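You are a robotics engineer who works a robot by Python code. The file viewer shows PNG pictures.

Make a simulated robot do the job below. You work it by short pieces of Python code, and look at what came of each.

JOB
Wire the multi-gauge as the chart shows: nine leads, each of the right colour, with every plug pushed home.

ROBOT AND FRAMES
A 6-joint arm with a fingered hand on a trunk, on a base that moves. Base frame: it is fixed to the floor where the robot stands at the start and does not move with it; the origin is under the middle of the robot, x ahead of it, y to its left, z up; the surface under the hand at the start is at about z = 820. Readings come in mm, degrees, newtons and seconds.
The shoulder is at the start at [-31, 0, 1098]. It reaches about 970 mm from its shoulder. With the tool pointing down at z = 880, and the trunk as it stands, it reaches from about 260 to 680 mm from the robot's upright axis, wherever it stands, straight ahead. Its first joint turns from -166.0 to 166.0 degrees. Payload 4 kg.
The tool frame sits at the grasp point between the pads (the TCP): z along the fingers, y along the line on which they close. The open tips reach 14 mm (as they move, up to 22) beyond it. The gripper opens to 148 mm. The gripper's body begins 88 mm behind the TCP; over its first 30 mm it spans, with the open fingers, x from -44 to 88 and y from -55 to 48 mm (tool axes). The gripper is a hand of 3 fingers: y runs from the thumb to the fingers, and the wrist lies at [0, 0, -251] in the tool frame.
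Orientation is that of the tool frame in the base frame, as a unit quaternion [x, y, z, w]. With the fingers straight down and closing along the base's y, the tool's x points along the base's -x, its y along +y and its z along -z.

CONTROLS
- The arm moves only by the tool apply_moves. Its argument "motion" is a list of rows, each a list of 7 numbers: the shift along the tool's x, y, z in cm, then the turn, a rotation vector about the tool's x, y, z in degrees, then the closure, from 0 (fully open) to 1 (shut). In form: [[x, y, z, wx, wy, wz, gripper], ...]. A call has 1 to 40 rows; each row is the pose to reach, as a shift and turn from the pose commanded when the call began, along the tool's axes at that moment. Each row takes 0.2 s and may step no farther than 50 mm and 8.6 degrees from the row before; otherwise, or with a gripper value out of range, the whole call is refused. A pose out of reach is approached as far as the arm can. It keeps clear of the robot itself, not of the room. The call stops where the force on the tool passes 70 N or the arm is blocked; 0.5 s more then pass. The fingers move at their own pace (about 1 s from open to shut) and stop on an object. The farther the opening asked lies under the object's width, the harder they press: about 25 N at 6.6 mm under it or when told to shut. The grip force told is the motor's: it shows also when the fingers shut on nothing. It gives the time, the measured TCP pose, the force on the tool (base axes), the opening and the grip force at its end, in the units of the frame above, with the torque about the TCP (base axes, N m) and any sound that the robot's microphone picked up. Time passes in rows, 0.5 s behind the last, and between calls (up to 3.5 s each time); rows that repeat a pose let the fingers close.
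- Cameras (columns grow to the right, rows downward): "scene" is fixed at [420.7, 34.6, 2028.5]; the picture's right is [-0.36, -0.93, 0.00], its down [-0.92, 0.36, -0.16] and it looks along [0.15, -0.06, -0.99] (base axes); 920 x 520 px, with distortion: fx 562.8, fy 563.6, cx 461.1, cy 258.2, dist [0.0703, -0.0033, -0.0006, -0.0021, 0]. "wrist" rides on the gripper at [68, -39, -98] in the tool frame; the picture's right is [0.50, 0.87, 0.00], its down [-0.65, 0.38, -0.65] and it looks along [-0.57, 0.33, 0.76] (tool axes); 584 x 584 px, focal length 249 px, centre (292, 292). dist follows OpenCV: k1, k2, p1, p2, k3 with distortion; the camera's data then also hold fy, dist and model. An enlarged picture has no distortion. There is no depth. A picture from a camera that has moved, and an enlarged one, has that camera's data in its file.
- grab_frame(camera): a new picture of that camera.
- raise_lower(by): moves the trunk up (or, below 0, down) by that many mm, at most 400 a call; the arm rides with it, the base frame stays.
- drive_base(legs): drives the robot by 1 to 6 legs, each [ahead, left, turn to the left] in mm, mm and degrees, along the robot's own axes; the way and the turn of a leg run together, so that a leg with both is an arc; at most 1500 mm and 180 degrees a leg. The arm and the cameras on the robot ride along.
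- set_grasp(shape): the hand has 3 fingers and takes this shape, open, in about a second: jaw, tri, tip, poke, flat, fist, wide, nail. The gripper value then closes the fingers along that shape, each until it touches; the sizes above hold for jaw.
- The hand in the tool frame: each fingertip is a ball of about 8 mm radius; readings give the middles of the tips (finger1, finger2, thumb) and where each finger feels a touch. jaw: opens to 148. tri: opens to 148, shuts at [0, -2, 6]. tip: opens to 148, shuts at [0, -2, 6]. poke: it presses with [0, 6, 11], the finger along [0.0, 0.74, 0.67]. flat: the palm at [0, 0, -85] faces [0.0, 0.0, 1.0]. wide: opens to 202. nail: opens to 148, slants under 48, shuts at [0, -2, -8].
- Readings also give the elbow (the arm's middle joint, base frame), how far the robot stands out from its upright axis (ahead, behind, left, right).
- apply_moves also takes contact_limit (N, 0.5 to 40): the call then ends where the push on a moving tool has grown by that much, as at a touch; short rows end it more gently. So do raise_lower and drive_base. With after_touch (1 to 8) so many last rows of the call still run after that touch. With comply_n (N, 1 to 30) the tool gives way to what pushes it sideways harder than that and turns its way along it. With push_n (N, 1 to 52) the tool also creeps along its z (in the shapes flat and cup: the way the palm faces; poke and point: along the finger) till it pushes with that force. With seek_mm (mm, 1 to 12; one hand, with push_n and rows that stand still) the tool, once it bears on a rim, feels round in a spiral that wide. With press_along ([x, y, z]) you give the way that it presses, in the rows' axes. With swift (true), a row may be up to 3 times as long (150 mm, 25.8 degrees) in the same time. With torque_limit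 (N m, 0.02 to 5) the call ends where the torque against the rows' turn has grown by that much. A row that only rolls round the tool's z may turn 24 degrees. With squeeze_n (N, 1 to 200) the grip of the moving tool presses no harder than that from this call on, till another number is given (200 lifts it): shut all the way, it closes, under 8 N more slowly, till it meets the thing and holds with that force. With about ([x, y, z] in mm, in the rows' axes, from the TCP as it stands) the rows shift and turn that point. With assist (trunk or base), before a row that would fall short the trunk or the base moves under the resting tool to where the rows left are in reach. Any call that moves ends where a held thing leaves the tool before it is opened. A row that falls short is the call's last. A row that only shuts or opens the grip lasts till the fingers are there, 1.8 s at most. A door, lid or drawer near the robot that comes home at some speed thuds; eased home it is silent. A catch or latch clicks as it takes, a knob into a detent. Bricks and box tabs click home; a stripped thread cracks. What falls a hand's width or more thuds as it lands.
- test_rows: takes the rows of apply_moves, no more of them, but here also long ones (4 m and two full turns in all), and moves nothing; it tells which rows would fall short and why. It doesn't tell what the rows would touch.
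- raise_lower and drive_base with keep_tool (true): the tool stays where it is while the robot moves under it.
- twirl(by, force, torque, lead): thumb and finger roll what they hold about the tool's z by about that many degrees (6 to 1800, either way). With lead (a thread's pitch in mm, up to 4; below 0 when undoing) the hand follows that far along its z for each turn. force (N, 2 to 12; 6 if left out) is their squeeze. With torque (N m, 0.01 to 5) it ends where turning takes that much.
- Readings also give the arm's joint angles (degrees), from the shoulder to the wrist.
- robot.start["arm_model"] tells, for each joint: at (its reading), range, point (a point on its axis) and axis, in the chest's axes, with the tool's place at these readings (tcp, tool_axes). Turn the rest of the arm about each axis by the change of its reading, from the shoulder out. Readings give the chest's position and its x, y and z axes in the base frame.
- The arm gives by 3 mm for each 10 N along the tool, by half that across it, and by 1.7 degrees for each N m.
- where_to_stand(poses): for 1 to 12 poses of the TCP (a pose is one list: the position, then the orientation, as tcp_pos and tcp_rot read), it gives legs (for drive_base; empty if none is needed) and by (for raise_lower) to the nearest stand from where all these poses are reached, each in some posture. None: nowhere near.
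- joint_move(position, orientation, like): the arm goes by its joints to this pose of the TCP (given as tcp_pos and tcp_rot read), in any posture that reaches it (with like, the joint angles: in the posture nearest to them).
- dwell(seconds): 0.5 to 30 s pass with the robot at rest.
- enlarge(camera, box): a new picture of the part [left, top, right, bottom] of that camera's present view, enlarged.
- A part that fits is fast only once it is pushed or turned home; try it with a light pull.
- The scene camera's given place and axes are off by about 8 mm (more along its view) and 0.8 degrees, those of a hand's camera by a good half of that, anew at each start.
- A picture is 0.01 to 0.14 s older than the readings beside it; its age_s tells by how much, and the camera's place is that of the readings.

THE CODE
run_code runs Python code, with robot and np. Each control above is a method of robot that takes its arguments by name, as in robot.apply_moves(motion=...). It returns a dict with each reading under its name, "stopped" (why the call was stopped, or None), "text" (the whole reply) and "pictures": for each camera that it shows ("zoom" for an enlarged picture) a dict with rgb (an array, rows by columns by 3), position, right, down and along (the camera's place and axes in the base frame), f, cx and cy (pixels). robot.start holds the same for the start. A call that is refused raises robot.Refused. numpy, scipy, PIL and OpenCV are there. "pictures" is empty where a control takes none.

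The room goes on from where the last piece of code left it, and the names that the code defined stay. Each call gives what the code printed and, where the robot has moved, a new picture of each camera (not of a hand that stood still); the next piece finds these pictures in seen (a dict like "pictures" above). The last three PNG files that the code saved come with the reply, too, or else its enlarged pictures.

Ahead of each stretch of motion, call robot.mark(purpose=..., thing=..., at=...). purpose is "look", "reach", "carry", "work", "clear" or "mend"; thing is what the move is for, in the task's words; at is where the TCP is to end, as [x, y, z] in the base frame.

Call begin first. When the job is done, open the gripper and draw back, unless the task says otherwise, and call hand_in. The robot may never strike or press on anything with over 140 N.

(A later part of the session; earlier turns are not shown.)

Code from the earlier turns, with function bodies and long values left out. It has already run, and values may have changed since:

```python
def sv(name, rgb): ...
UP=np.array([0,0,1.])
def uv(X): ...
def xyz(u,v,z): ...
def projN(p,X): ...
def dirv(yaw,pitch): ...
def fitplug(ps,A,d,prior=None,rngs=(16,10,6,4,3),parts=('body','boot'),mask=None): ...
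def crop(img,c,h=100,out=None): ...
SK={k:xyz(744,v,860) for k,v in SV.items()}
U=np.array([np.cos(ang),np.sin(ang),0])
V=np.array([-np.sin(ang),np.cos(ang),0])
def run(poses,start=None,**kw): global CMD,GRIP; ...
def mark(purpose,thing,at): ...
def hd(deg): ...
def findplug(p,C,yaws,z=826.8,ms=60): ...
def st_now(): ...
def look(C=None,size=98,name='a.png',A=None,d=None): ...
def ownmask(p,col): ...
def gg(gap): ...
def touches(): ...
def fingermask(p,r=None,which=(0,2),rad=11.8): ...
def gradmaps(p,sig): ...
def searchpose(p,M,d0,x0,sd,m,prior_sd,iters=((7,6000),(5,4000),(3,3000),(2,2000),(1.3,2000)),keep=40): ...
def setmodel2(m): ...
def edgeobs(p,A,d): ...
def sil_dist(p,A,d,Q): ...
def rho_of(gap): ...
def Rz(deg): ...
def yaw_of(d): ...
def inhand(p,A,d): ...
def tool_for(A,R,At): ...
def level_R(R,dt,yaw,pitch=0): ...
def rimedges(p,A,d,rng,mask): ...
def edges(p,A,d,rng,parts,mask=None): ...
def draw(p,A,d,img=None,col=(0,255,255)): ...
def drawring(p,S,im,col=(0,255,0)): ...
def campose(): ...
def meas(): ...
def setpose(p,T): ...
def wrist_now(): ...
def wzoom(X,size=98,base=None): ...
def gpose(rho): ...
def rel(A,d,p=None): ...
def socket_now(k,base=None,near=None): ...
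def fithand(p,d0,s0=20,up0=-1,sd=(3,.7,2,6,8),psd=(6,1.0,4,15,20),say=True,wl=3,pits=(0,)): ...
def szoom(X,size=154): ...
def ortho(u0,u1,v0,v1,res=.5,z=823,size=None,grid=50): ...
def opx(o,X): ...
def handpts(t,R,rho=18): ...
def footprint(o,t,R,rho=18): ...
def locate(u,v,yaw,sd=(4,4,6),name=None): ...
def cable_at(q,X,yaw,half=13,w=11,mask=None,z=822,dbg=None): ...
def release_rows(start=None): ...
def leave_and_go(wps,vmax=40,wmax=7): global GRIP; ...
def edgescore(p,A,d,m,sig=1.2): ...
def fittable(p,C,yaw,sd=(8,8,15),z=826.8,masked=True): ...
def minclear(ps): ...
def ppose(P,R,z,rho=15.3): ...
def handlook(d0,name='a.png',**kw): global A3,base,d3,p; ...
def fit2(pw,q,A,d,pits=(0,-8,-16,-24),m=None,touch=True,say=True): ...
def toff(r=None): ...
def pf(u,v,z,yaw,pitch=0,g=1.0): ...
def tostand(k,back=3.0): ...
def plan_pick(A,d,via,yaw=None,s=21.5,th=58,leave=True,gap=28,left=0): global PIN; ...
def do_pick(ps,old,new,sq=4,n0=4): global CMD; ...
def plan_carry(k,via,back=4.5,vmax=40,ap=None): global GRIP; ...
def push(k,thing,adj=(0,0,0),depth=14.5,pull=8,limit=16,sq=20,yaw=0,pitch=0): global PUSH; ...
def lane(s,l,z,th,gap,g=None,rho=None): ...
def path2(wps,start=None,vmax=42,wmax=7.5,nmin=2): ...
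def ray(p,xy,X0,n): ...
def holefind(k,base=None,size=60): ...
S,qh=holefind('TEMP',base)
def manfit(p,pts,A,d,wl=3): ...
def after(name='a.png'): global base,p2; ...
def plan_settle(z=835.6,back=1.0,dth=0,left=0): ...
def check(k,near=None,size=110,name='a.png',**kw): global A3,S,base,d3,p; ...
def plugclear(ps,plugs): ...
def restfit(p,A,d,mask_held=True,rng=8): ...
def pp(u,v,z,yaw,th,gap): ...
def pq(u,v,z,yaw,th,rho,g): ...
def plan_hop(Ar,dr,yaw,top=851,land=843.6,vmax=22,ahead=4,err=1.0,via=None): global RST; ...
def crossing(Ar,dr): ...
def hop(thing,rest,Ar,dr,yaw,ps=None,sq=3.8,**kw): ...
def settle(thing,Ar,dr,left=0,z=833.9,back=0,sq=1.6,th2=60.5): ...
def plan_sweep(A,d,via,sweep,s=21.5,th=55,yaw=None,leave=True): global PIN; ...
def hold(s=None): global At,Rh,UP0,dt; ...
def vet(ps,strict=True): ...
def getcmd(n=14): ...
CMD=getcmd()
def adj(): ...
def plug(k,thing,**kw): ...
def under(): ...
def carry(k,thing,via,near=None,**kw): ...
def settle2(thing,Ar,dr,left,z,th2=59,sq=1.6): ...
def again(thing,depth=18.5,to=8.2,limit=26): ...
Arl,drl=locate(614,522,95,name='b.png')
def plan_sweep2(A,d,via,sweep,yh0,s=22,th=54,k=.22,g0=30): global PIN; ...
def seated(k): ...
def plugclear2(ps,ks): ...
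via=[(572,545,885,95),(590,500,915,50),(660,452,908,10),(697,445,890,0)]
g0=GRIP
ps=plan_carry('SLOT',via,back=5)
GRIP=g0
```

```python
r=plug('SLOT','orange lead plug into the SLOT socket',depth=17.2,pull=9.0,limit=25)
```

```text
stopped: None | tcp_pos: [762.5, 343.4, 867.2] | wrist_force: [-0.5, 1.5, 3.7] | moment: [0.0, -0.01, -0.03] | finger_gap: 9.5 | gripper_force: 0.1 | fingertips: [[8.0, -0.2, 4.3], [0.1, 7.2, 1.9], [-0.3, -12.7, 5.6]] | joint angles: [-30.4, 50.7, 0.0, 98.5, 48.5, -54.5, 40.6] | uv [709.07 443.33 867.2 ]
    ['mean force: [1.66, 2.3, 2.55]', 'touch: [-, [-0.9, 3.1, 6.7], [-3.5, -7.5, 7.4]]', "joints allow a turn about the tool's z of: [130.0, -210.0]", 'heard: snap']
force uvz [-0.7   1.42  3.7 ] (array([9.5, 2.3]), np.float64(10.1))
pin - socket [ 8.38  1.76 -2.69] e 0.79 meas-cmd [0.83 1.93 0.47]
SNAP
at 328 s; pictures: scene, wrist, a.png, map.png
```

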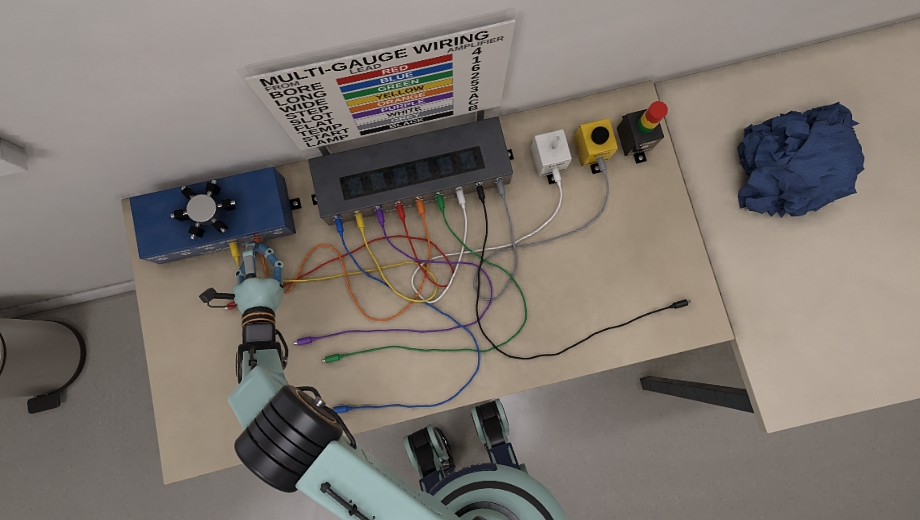

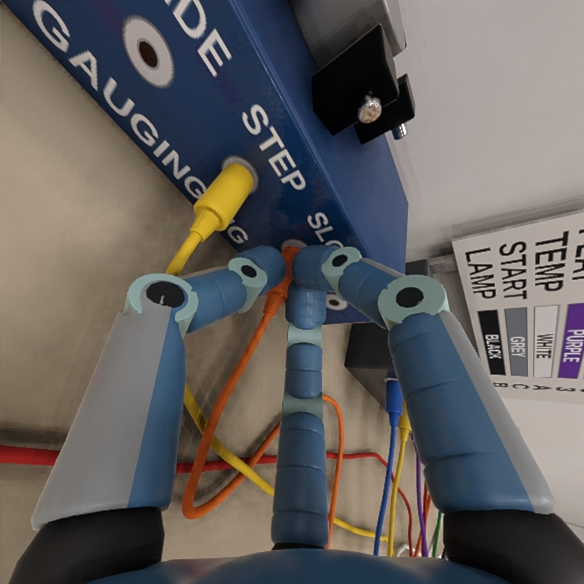

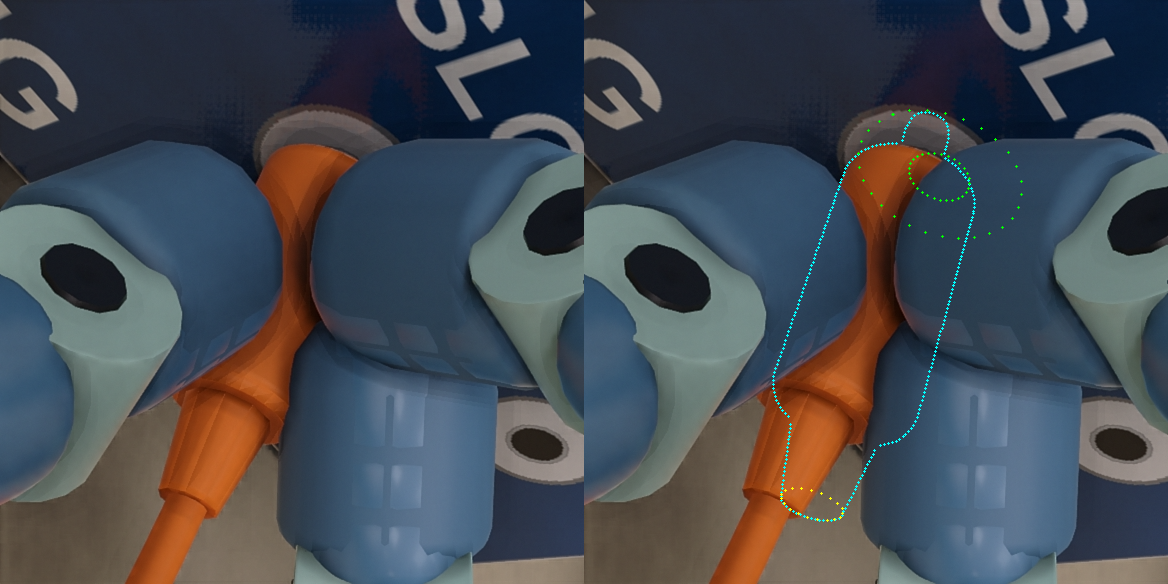

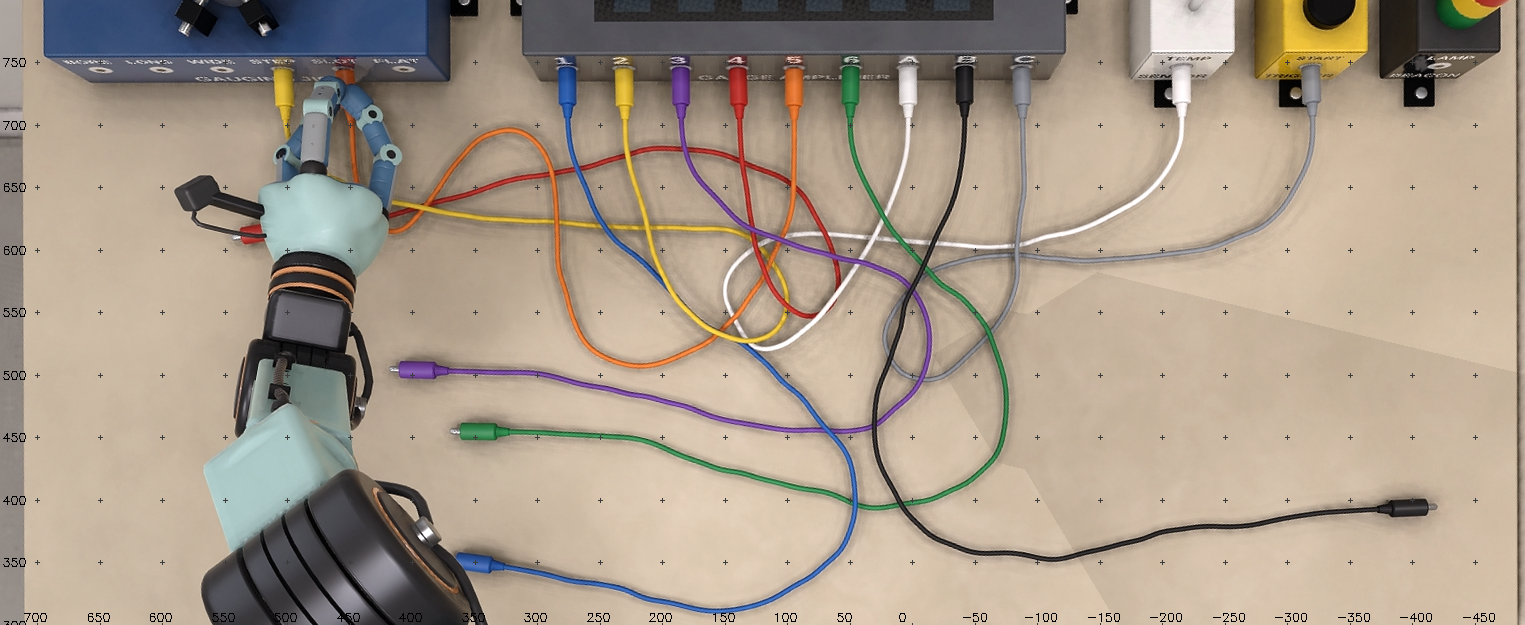

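```python
S_old=S.copy();base=wrist_now();t,R=base['tool'];p=wzoom(t+R@np.array([-3,-2,13.]),110,base);m=fingermask(p);best=[]
for pit in (0,4,8,12):
    for ds in (-2,0):
        d=dirv(np.arctan2(U[1],U[0]),np.radians(pit))
        A,d,e=fitplug([p],S+U*ds+V*1-UP*.8,d,prior=lambda A,d:np.array([((A-S)@V-1)*2]),rngs=(10,6,3),parts=('body','boot','rim'),mask=m);best.append((edgescore(p,A,d,m),e,A,d))
sc,e,A3,d3=max(best,key=lambda b:b[0]);print(sc,e,uv(A3-S),yaw_of(d3),np.degrees(np.arcsin(d3[2])));rel(A3,d3,p)
q=wzoom(t+R@np.array([-3,-2,13.]),200,base)
sv('a.png',np.hstack([q['rgb'],drawring(p,S,draw(p,A3,d3))]))
o=ortho(670,770,380,530,res=.15,z=860);sv('map.png',o['im'])
```

```text
1.7971276075199325 0.7516364483480366 [-3.6   1.53 -1.72] -2.493939745474176 -2.1406850641345554
f1 s 16.4 left 0.5 up 11.7 | f2 s 19.6 left -9.8 up 9.1 | th s 19.7 left 7.6 up -1.2 |
at 328 s; pictures: a.png, map.png
```

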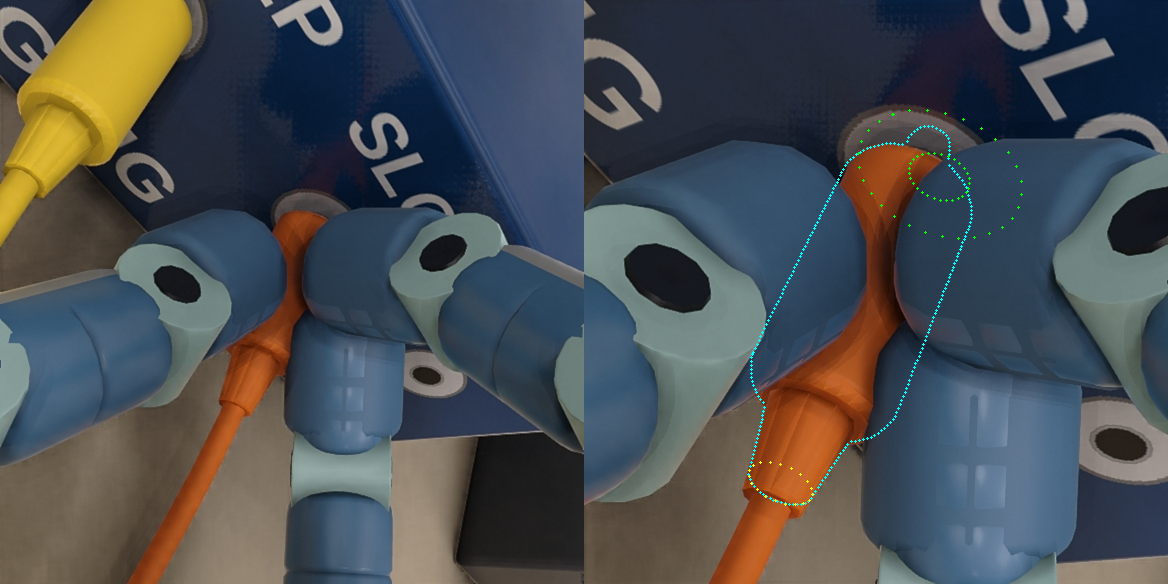

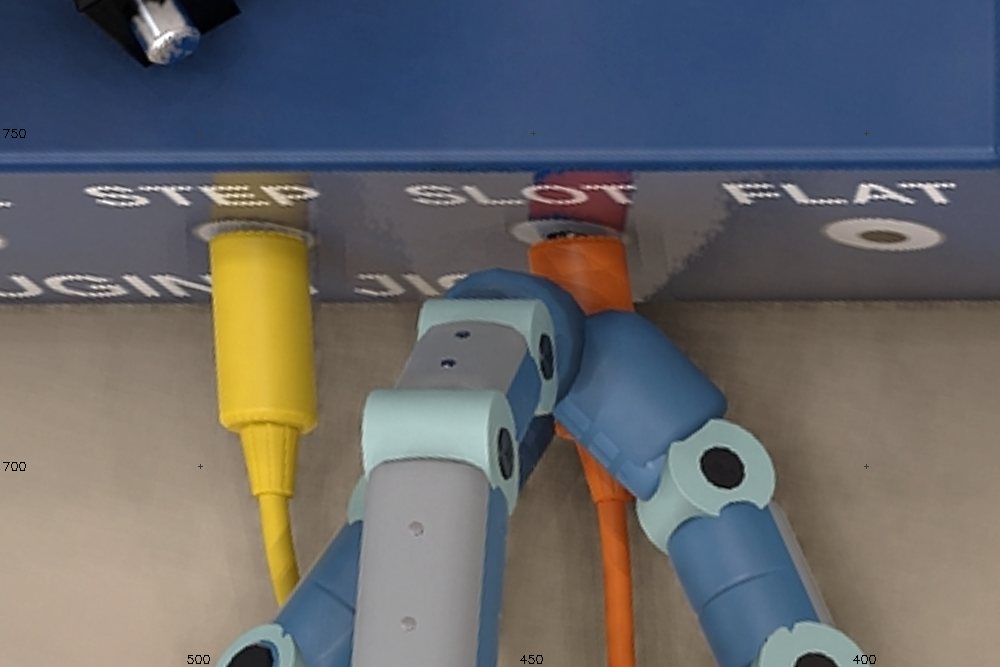

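```python
t1,R1,_=pf(734.1,442.7,856.7,0);t0,R0=CMD
ps=[(t0,R0,gg(14)),(t0,R0,gg(22)),((t0+t1)/2,R1,gg(25)),(t1,R1,gg(24))]
mark('mend','orange lead plug, take a new grip on it',t1);r=run(ps,start=CMD,squeeze_n=14)
def seatlook(k,name='a.png'):
    global p,A3,d3,base
    base=wrist_now();t,R=base['tool'];p=wzoom(t+R@np.array([-3,-2,13.]),110,base);m=fingermask(p);best=[]
    for ds in (-3,-1.5,0):
        A,d,e=fitplug([p],SK[k]+U*ds,U,prior=lambda A,d:np.array([((A-SK[k])@V)*2]),rngs=(10,6,3),parts=('body','boot','rim'),mask=m);best.append((edgescore(p,A,d,m),e,A,d))
    sc,e,A3,d3=max(best,key=lambda b:b[0]);print('sc',round(sc,2),'e',round(e,2),'front - socket',uv(A3-SK[k]),'yaw,pitch',round(yaw_of(d3),1),round(np.degrees(np.arcsin(d3[2])),1),'meas',uv(t));rel(A3,d3,p)
    sv(name,np.hstack([p['rgb'],drawring(p,SK[k],draw(p,A3,d3))]))
seatlook('SLOT');o=ortho(670,770,380,530,res=.15,z=860);sv('map.png',o['im'])
```

```text
stopped: None | tcp_pos: [764.6, 341.6, 863.4] | wrist_force: [-0.6, -0.2, 0.1] | moment: [0.01, 0.02, 0.05] | finger_gap: 25.0 | gripper_force: 0.1 | fingertips: [[16.6, 10.1, 5.6], [-18.0, 10.0, 6.5], [-0.3, -20.0, 5.5]] | joint angles: [-29.2, 50.1, 0.0, 99.1, 45.6, -51.8, 41.1] | uv [711.4  441.84 863.4 ]
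    ["joints allow a turn about the tool's z of: [130.0, -210.0]"]
sc 2.89 e 0.62 front - socket [-1.89  0.41  0.8 ] yaw,pitch 0.8 3.0 meas [711.29 442.43 862.91]
f1 s 7.6 left -3.5 up 18.4 | f2 s 20.3 left -19.6 up -9.5 | th s 20.6 left 15.2 up -7.6 |
at 330 s; pictures: scene, wrist, a.png, map.png
```

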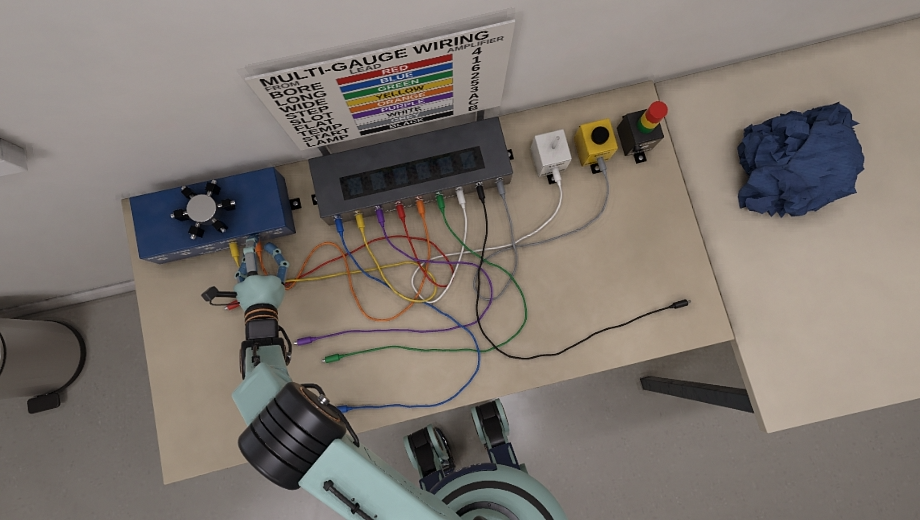

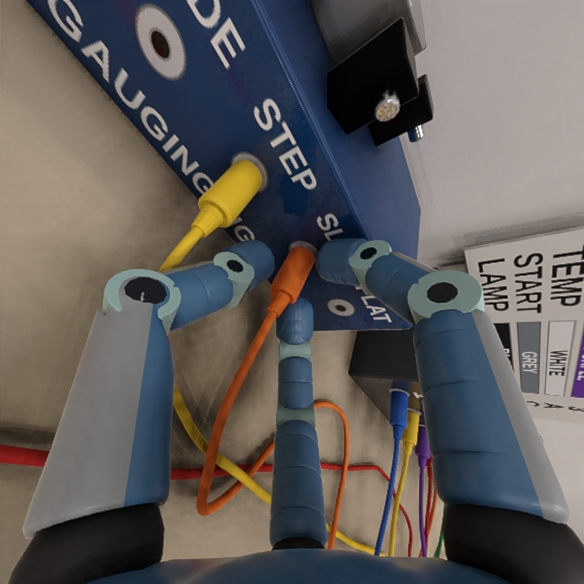

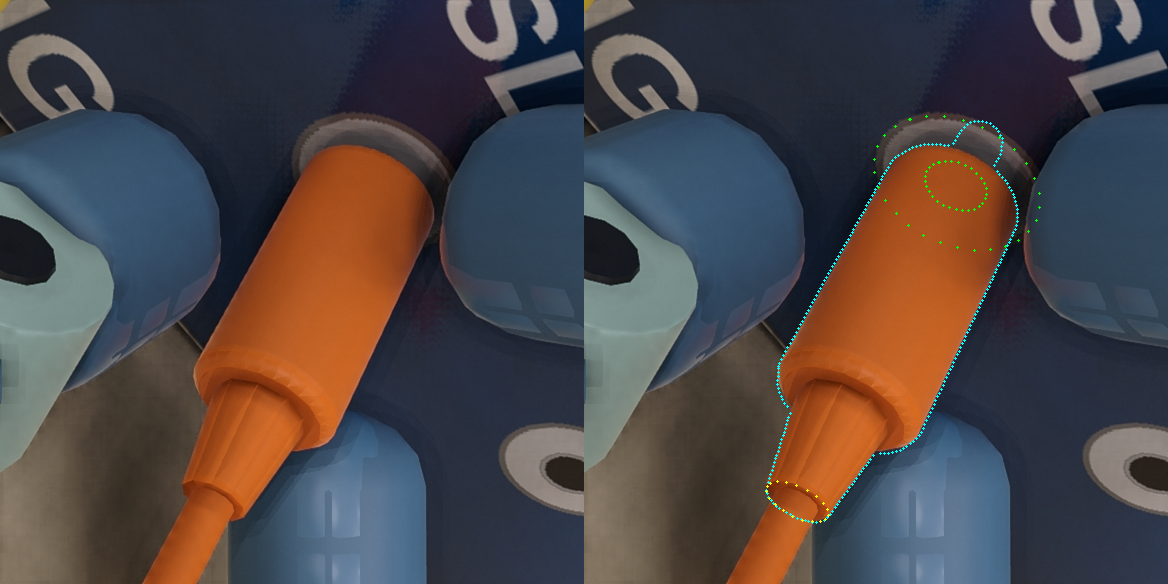

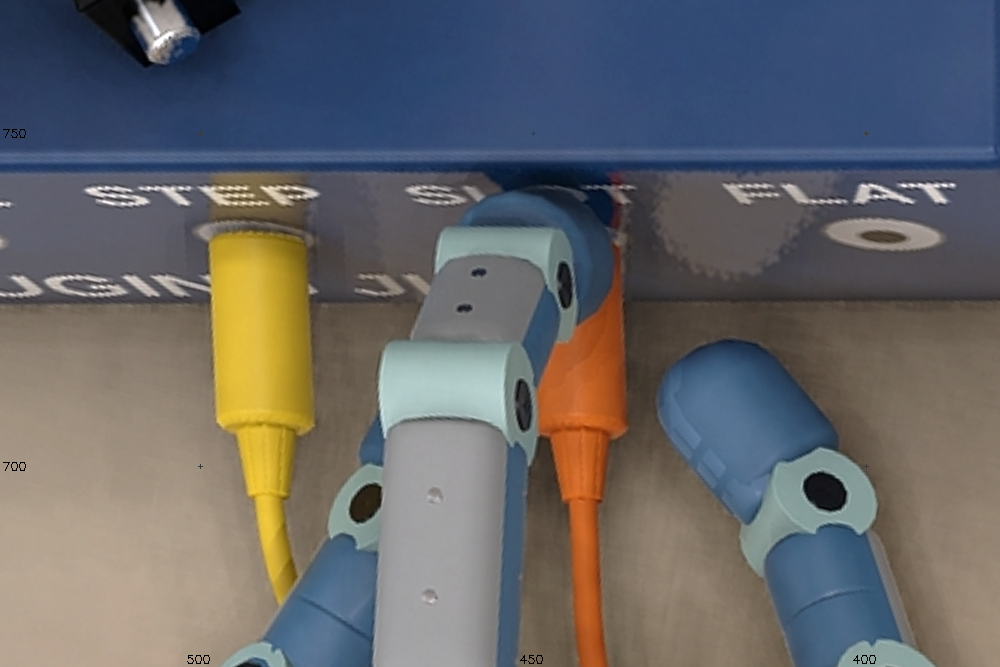

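```python
t0,R0=CMD;t1=t0+xyz(-1.2,2.0,0)
ps=[(t1,R0,gg(18)),(t1,R0,1.0),(t1,R0,1.0),(t1,R0,1.0)]+[(t1+U*x,R0,1.0) for x in (3,6,8,9,9,3,-2.6,-2.6,-2.6)]
mark('work','orange lead plug into the SLOT socket',t1+U*2);r=run(ps,start=CMD,squeeze_n=20,contact_limit=25)
print('force uvz',uv(np.array(r['wrist_force'])),toff());seatlook('SLOT');o=ortho(670,770,380,530,res=.15,z=860);sv('map.png',o['im'])
```

```text
stopped: None | tcp_pos: [764.8, 344.5, 863.8] | wrist_force: [9.8, -1.0, 1.6] | moment: [0.01, -0.08, -0.02] | finger_gap: 17.1 | gripper_force: 20.2 | fingertips: [[9.6, 5.1, 3.6], [-9.8, 7.7, 4.3], [-0.4, -12.8, 3.7]] | joint angles: [-29.5, 50.3, 0.0, 99.0, 45.7, -52.3, 41.2] | uv [711.2  444.74 863.8 ]
    ['mean force: [8.62, -0.72, 2.35]', 'touch: [[5.7, 4.1, 7.9], [-5.8, 3.5, 2.5], [-1.3, -8.7, 2.9]]', "joints allow a turn about the tool's z of: [130.0, -210.0]"]
force uvz [9.85 0.33 1.6 ] (array([-5. , -4.3]), np.float64(11.3))
sc 2.23 e 0.58 front - socket [-1.09  0.08  0.37] yaw,pitch -1.0 -2.3 meas [711.34 443.79 862.91]
f1 s 15.0 left -1.1 up 10.8 | f2 s 19.5 left -12.6 up -4.4 | th s 21.3 left 9.8 up -5.3 |
at 334 s; pictures: scene, wrist, a.png, map.png
```

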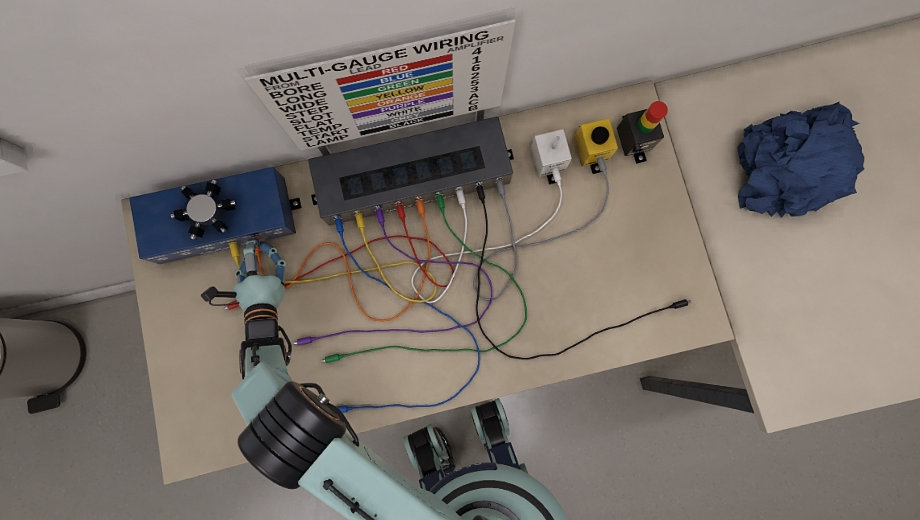

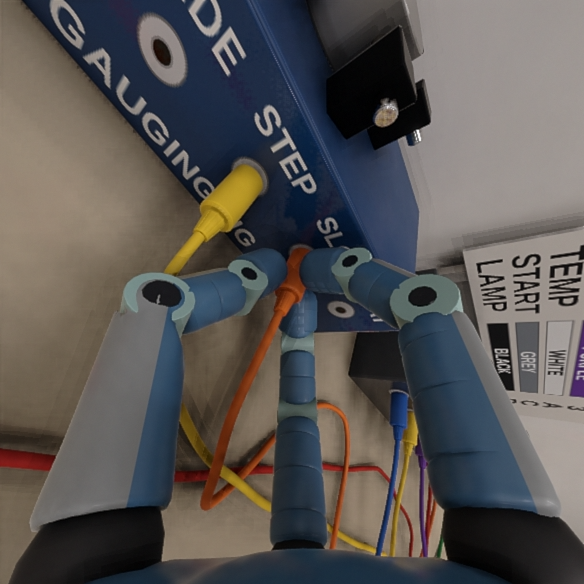

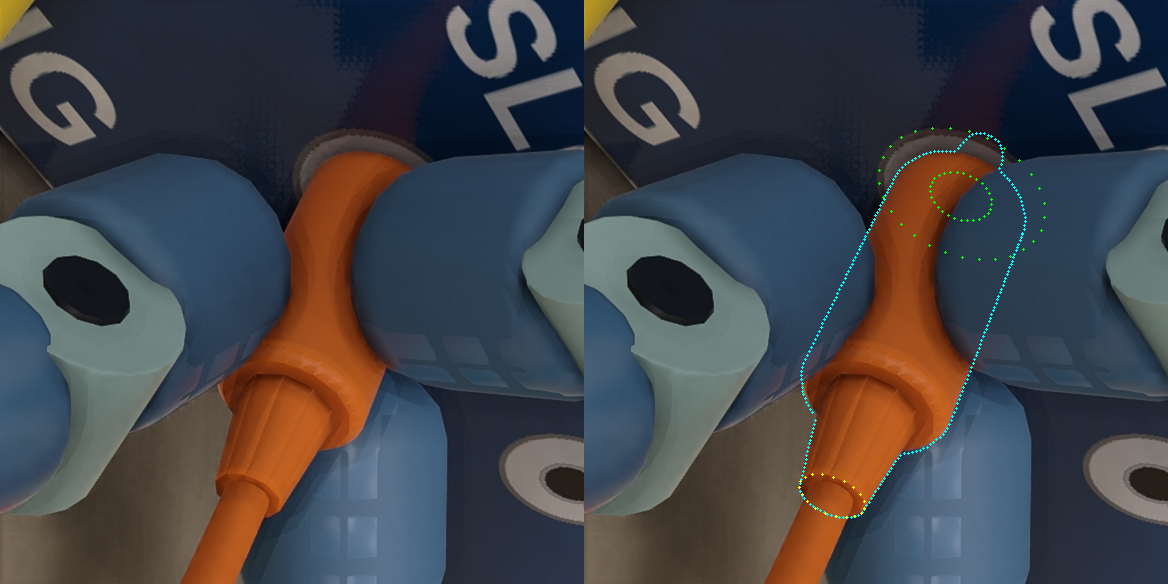

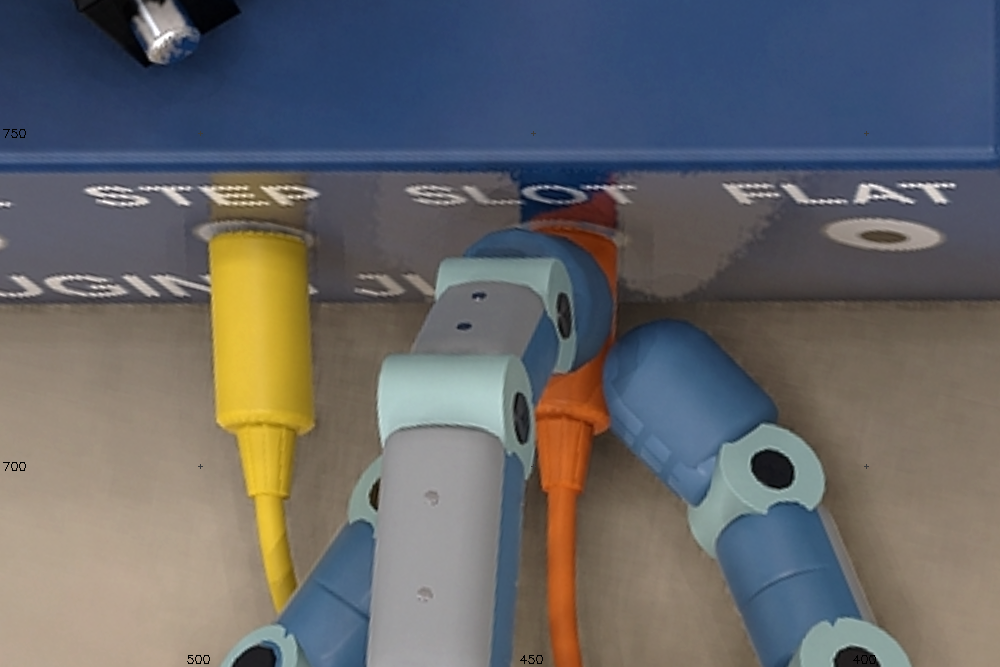

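```python
q=szoom(xyz(614,522,827));im1=crop(q['rgb'],projN(q,Arl-14*drl)[0],110,440);im2=crop(draw(q,Arl,drl),projN(q,Arl-14*drl)[0],110,440)
sv('a.png',np.hstack([im1,im2]))
Apl,dpl=locate(504,396,90,name='b.png')
```

```text
plug front [504.53 408.64 826.8 ] yaw 88.5 sc 3.38 e 0.52
at 334 s; pictures: a.png, b.png
```

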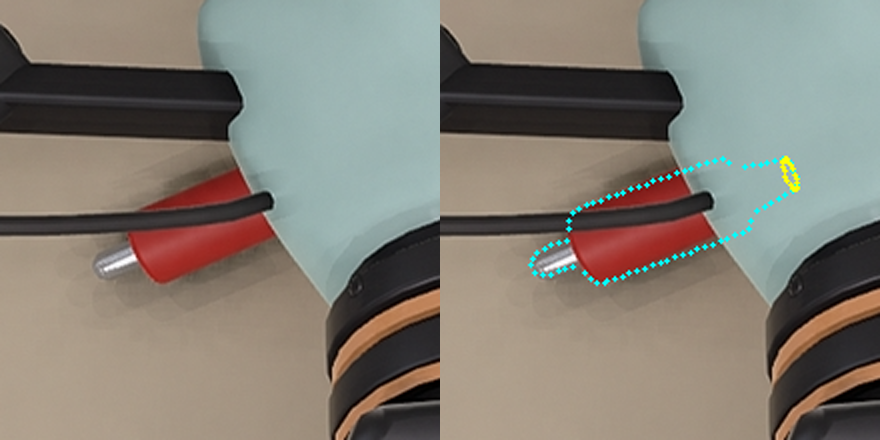

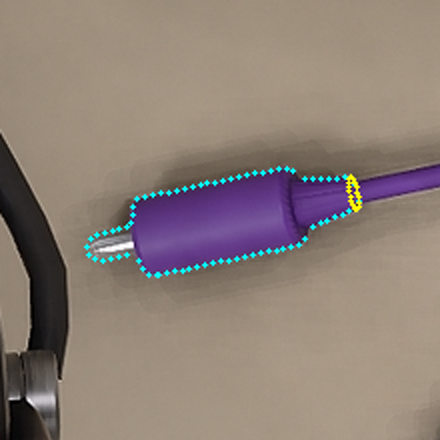

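```python
drl=hd(98.0);Arl=Arl-.2*drl
CMD=(CMD[0],CMD[1]);_rr=release_rows
def release_rows(start=None):
    t,R=start or CMD;d=U
    return [(t+d*2.5,R,gg(21)),(t+d*0,R,gg(27)),(t-d*4+UP*5,R,gg(29))]
ps=plan_pick(Arl,drl,[pp(655,462,912,28,58,29),pp(620,500,895,78,54,27)],s=21.5,th=53,gap=27,yaw=95);vet(ps)
print(plugclear2(ps[4:],['STEP','SLOT']))
if minclear(ps[3:])>5 and plugclear2(ps[4:],['STEP','SLOT'])>5:
    r=do_pick(ps,'orange lead plug','red lead plug');handlook(hd(97),s0=21,up0=1)
```

```text
rows 25 max dq 15.0 err 0.0 q range [ -31.   32.    0.   80. -109.  -54.   40.] [-10.  53.   0. 114.  48. -31. 112.] clear 3.1
17.4
stopped: None | tcp_pos: [746.9, 348.0, 883.4] | wrist_force: [-0.2, -0.1, -0.1] | moment: [-0.01, 0.02, -0.02] | finger_gap: 28.5 | gripper_force: 0.0 | fingertips: [[20.1, 12.5, 5.6], [-19.4, 11.0, 5.9], [-0.3, -22.7, 5.6]] | joint angles: [-30.8, 46.6, 0.0, 103.0, 47.1, -52.7, 40.7] | uv [692.99 445.78 883.4 ]
    ["joints allow a turn about the tool's z of: [130.0, -210.0]"]
stopped: None | tcp_pos: [679.1, 424.0, 838.1] | wrist_force: [-0.9, 1.5, 3.2] | moment: [-0.03, 0.01, -0.01] | finger_gap: 17.5 | gripper_force: 4.1 | fingertips: [[10.0, 6.2, 2.7], [-10.1, 9.0, 5.0], [0.5, -15.0, 5.4]] | joint angles: [-10.6, 53.4, 0.0, 80.4, -108.2, -53.6, 109.7] | uv [615.54 511.92 838.1 ]
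    ['touch: [-, [-9.3, 3.2, 5.1], [-4.1, -12.9, 10.7]]', "joints allow a turn about the tool's z of: [60.0, -280.0]"]
(array([ 3.9, 10.8]), np.float64(13.1))
meas [615.89 513.25 836.97] cmd [614.86 512.88 836.49]
fit sc [2.31] e 0.59 pin [609.8  543.42 827.62] yaw,pitch [100.02  -0.62] s,left,up [21.02  0.38  1.39]
f1 s 12.0 left -2.2 up 16.9 | f2 s 20.7 left -13.4 up 2.2 | th s 19.8 left 12.7 up 0.6 |
at 339 s; pictures: scene, wrist, a.png
```

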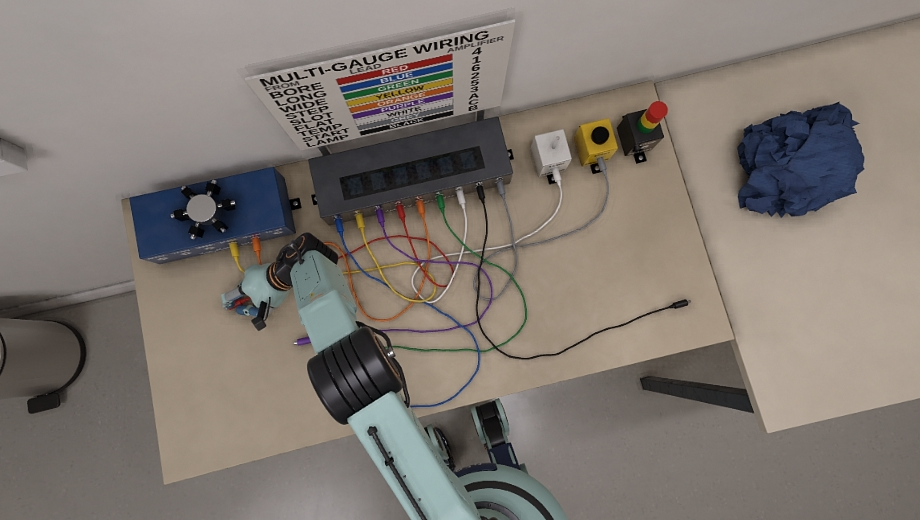

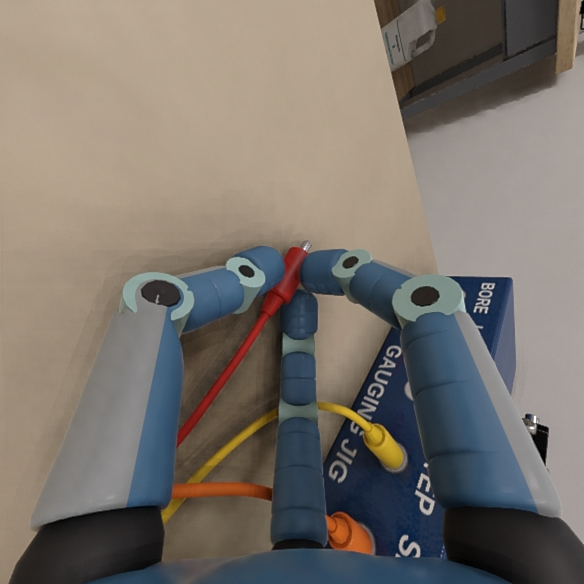

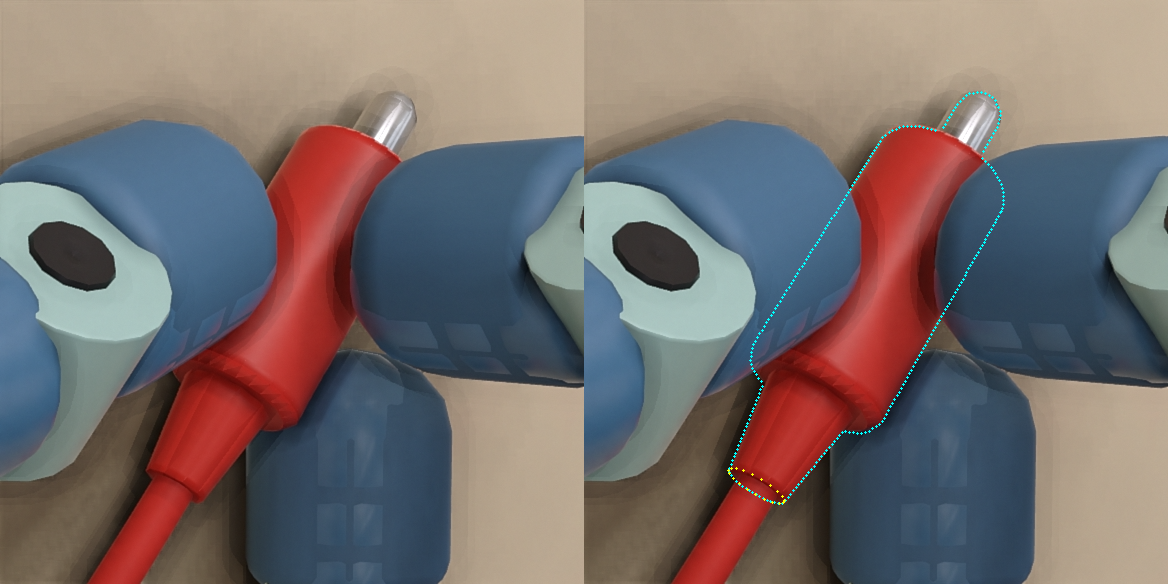

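```python
e,s=hop('red lead plug','purple plug',Apl,dpl,108,top=851,land=844.3,err=.5,vmax=22,via=[pq(550,470,851,107,53,15,GRIP)],sq=3.6)
```

```text
rows 12 max dq 3.7 err 0.0 q range [ -10.   42.    0.   81. -117.  -61.   91.] [  -2.   52.    0.  103. -109.  -54.  110.] clear 62.0
stopped: None | tcp_pos: [554.4, 326.9, 854.8] | wrist_force: [-0.5, 0.9, 0.4] | moment: [-0.01, 0.03, -0.03] | finger_gap: 15.9 | gripper_force: 2.9 | fingertips: [[9.7, 6.5, 4.3], [-10.1, 9.0, 5.0], [0.5, -15.0, 5.4]] | joint angles: [-1.8, 42.5, 0.0, 103.2, -116.0, -60.8, 91.4] | uv [505.11 398.85 854.8 ]
    ['touch: [-, [-9.6, 2.2, 5.2], [-4.3, -9.6, 7.3]]', "joints allow a turn about the tool's z of: [80.0, -260.0]"]
(array([4.7, 4.8]), np.float64(13.1))
meas [505.19 399.41 854.64] cmd [503.81 398.44 853.89]
fit sc [2.31 2.32] e 0.53 pin [492.4  427.99 846.06] yaw,pitch [113.66   2.82] s,left,up [21.6  -0.12  0.27]
f1 s 10.4 left -2.3 up 16.3 | f2 s 21.2 left -12.9 up 3.3 | th s 20.1 left 13.2 up 1.6 | 
s 20.6 crossing behind pinch -2.0 at rest s 6.4 angle -25.2 shift left 2.8
at 342 s; pictures: scene, wrist, b.png
```

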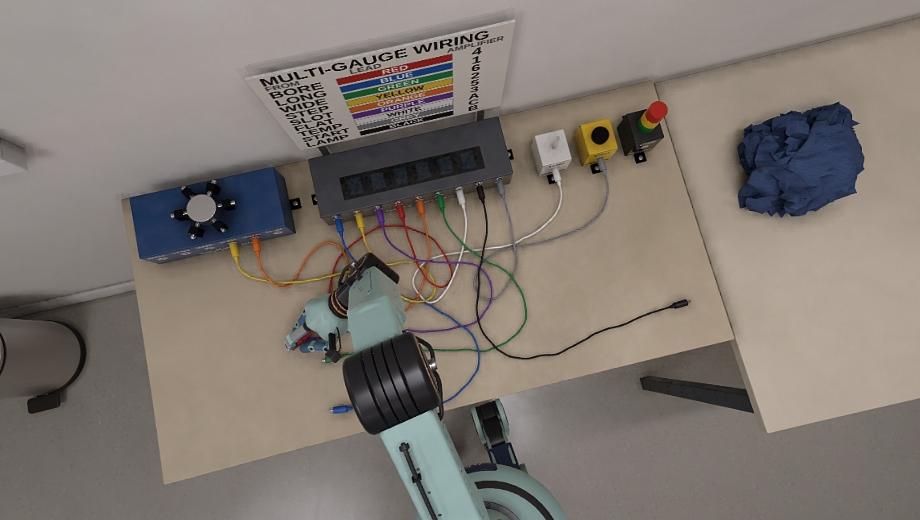

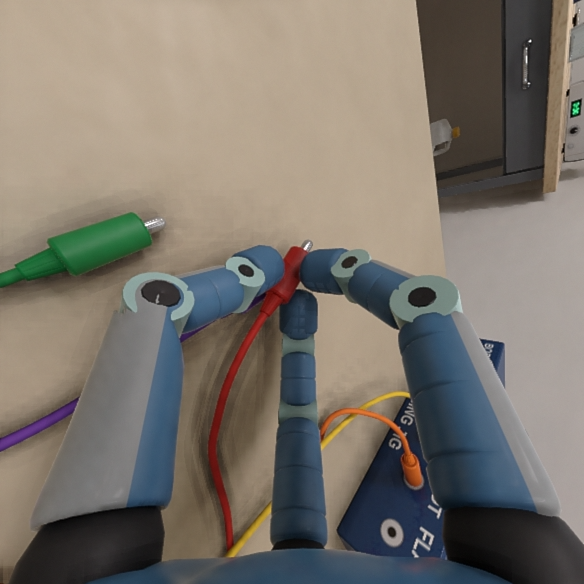

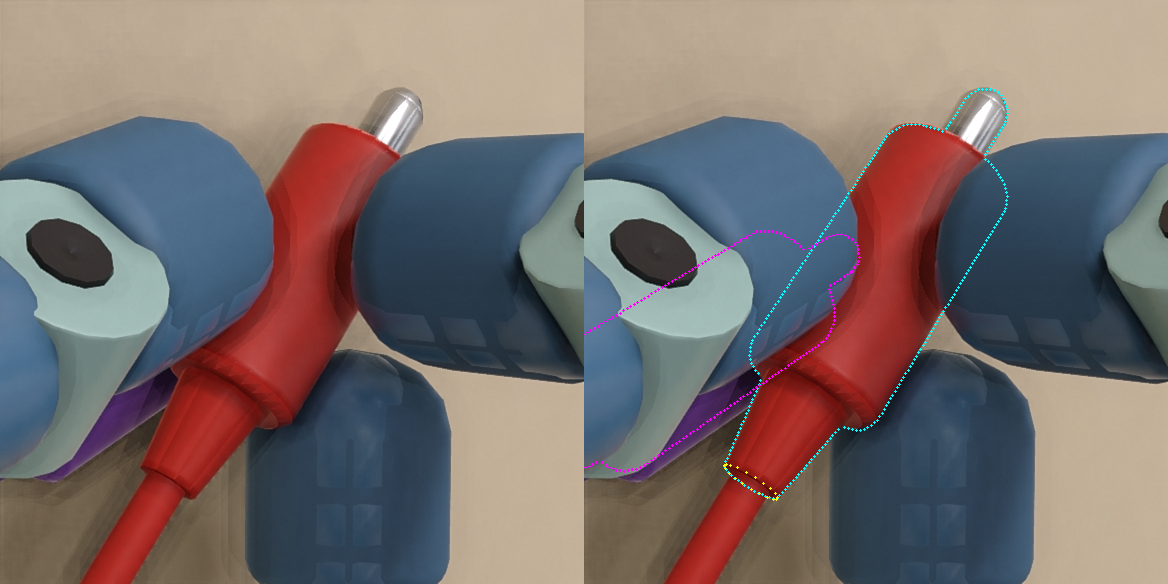

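```python
settle('red lead plug',Apl,dpl,left=.4,z=833.7,th2=59);print(under())
```

```text
stopped: None | tcp_pos: [553.8, 326.6, 844.4] | wrist_force: [1.4, 0.9, 1.8] | moment: [0.0, -0.05, 0.02] | finger_gap: 14.4 | gripper_force: 1.3 | fingertips: [[11.8, 6.8, 4.9], [-11.0, 8.4, 5.8], [0.5, -14.9, 5.6]] | joint angles: [-0.1, 46.9, 0.0, 101.3, -113.1, -65.8, 87.0] | uv [504.56 398.47 844.4 ]
    ['touch: [[6.6, 2.9, 8.1], [-10.8, 3.1, 9.8], [-0.3, -7.6, 5.3]]', "joints allow a turn about the tool's z of: [80.0, -260.0]"]
(array([ 8.5, -4.7]), np.float64(13.0))
meas [504.78 398.33 843.37] cmd [503.73 397.37 843.21]
fit sc [2.35 2.36 2.36] e 0.62 pin [489.39 427.86 837.35] yaw,pitch [116.75  -5.88] s,left,up [21.62  0.24  8.3 ]
f1 s 13.9 left -2.5 up 12.8 | f2 s 22.8 left -13.1 up -5.4 | th s 19.9 left 12.7 up -5.5 | 
5.421285932915929
at 344 s; pictures: scene, wrist, a.png
```

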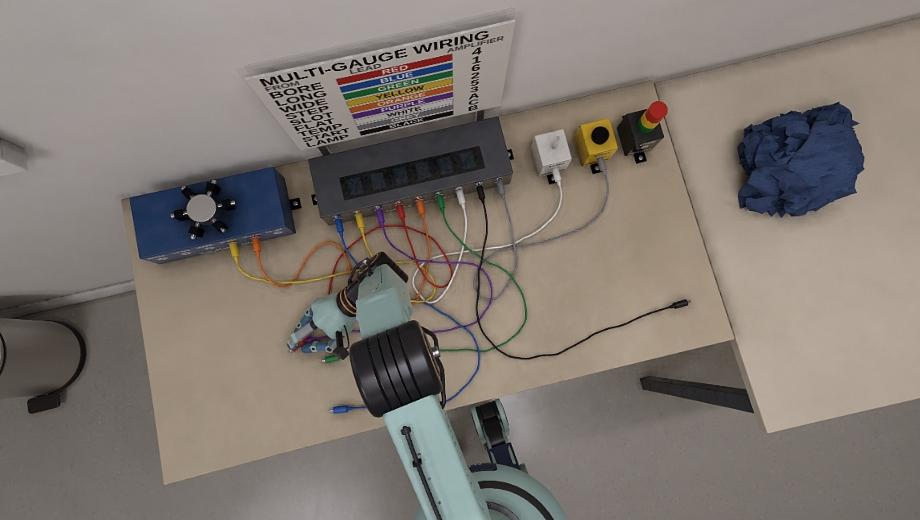

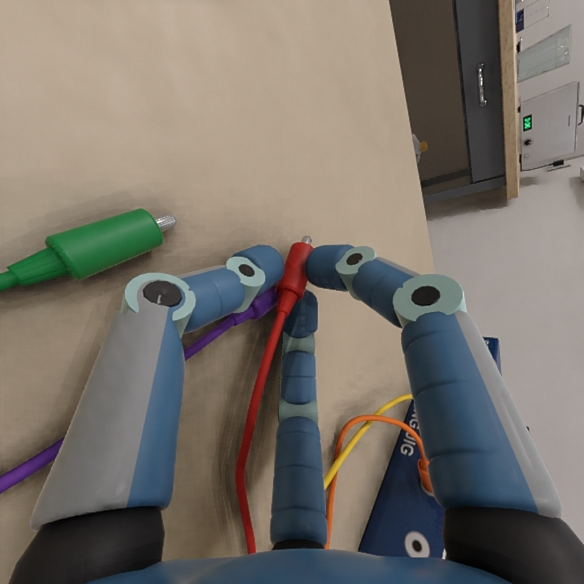

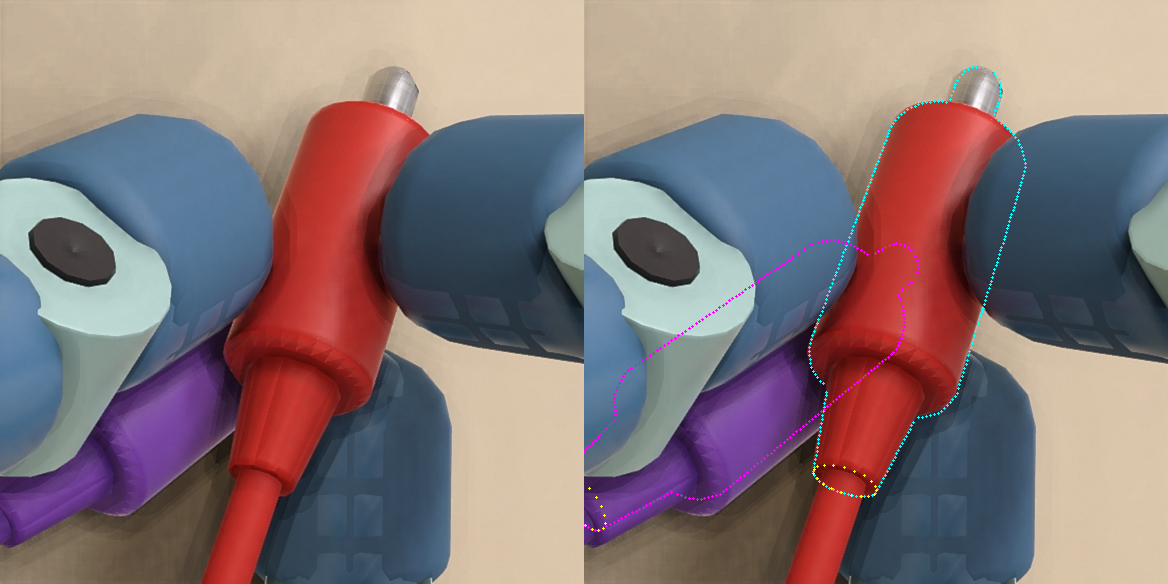

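```python
carry('BORE','red lead plug to the BORE socket',[(510,460,880,100),(590,565,895,55),(672,626,888,10)],near=['LONG'],back=5)
```

```text
s 22.0 under 5.4 rt 71
rows 20 max dq 13.4 err 0.0 q range [ -45.   42.    0.   66. -113.  -73.   18.] [  0.  66.   0. 117.  69. -54.  88.] clear 20.8
stopped: None | tcp_pos: [774.6, 532.7, 863.6] | wrist_force: [0.1, 0.0, 0.2] | moment: [-0.01, 0.03, 0.0] | finger_gap: 15.5 | gripper_force: 9.8 | fingertips: [[9.9, 5.7, 4.8], [-8.4, 7.8, 4.1], [0.3, -14.0, 5.2]] | joint angles: [-44.1, 66.0, 0.0, 65.8, 69.3, -54.4, 18.2] | uv [695.47 632.53 863.6 ]
    ['touch: [[6.0, 2.1, 5.4], [-5.0, 4.4, 2.2], [0.1, -7.9, 4.0]]', "joints allow a turn about the tool's z of: [150.0, -190.0]"]
(array([-5.3, -6.6]), np.float64(11.7))
meas [695.66 632.38 862.64] cmd [694.68 632.29 863.71]
sc [2.32 2.31 2.31 1.82 1.64 1.62 1.51 1.43 1.37 1.36 1.32 1.12] e 0.69 yaw,pitch 5.7 -1.2
f1 s 15.3 left -2.1 up 11.3 | f2 s 21.4 left -12.0 up -3.0 | th s 19.1 left 11.2 up -5.6 | 
hole BORE [733.94 633.57 860.  ] shift [-0.    0.76  0.24] area mm2 24.4
by rings [nan nan nan]
pin - socket [-5.54  3.09  0.04]
at 348 s; pictures: scene, wrist, c.png
```

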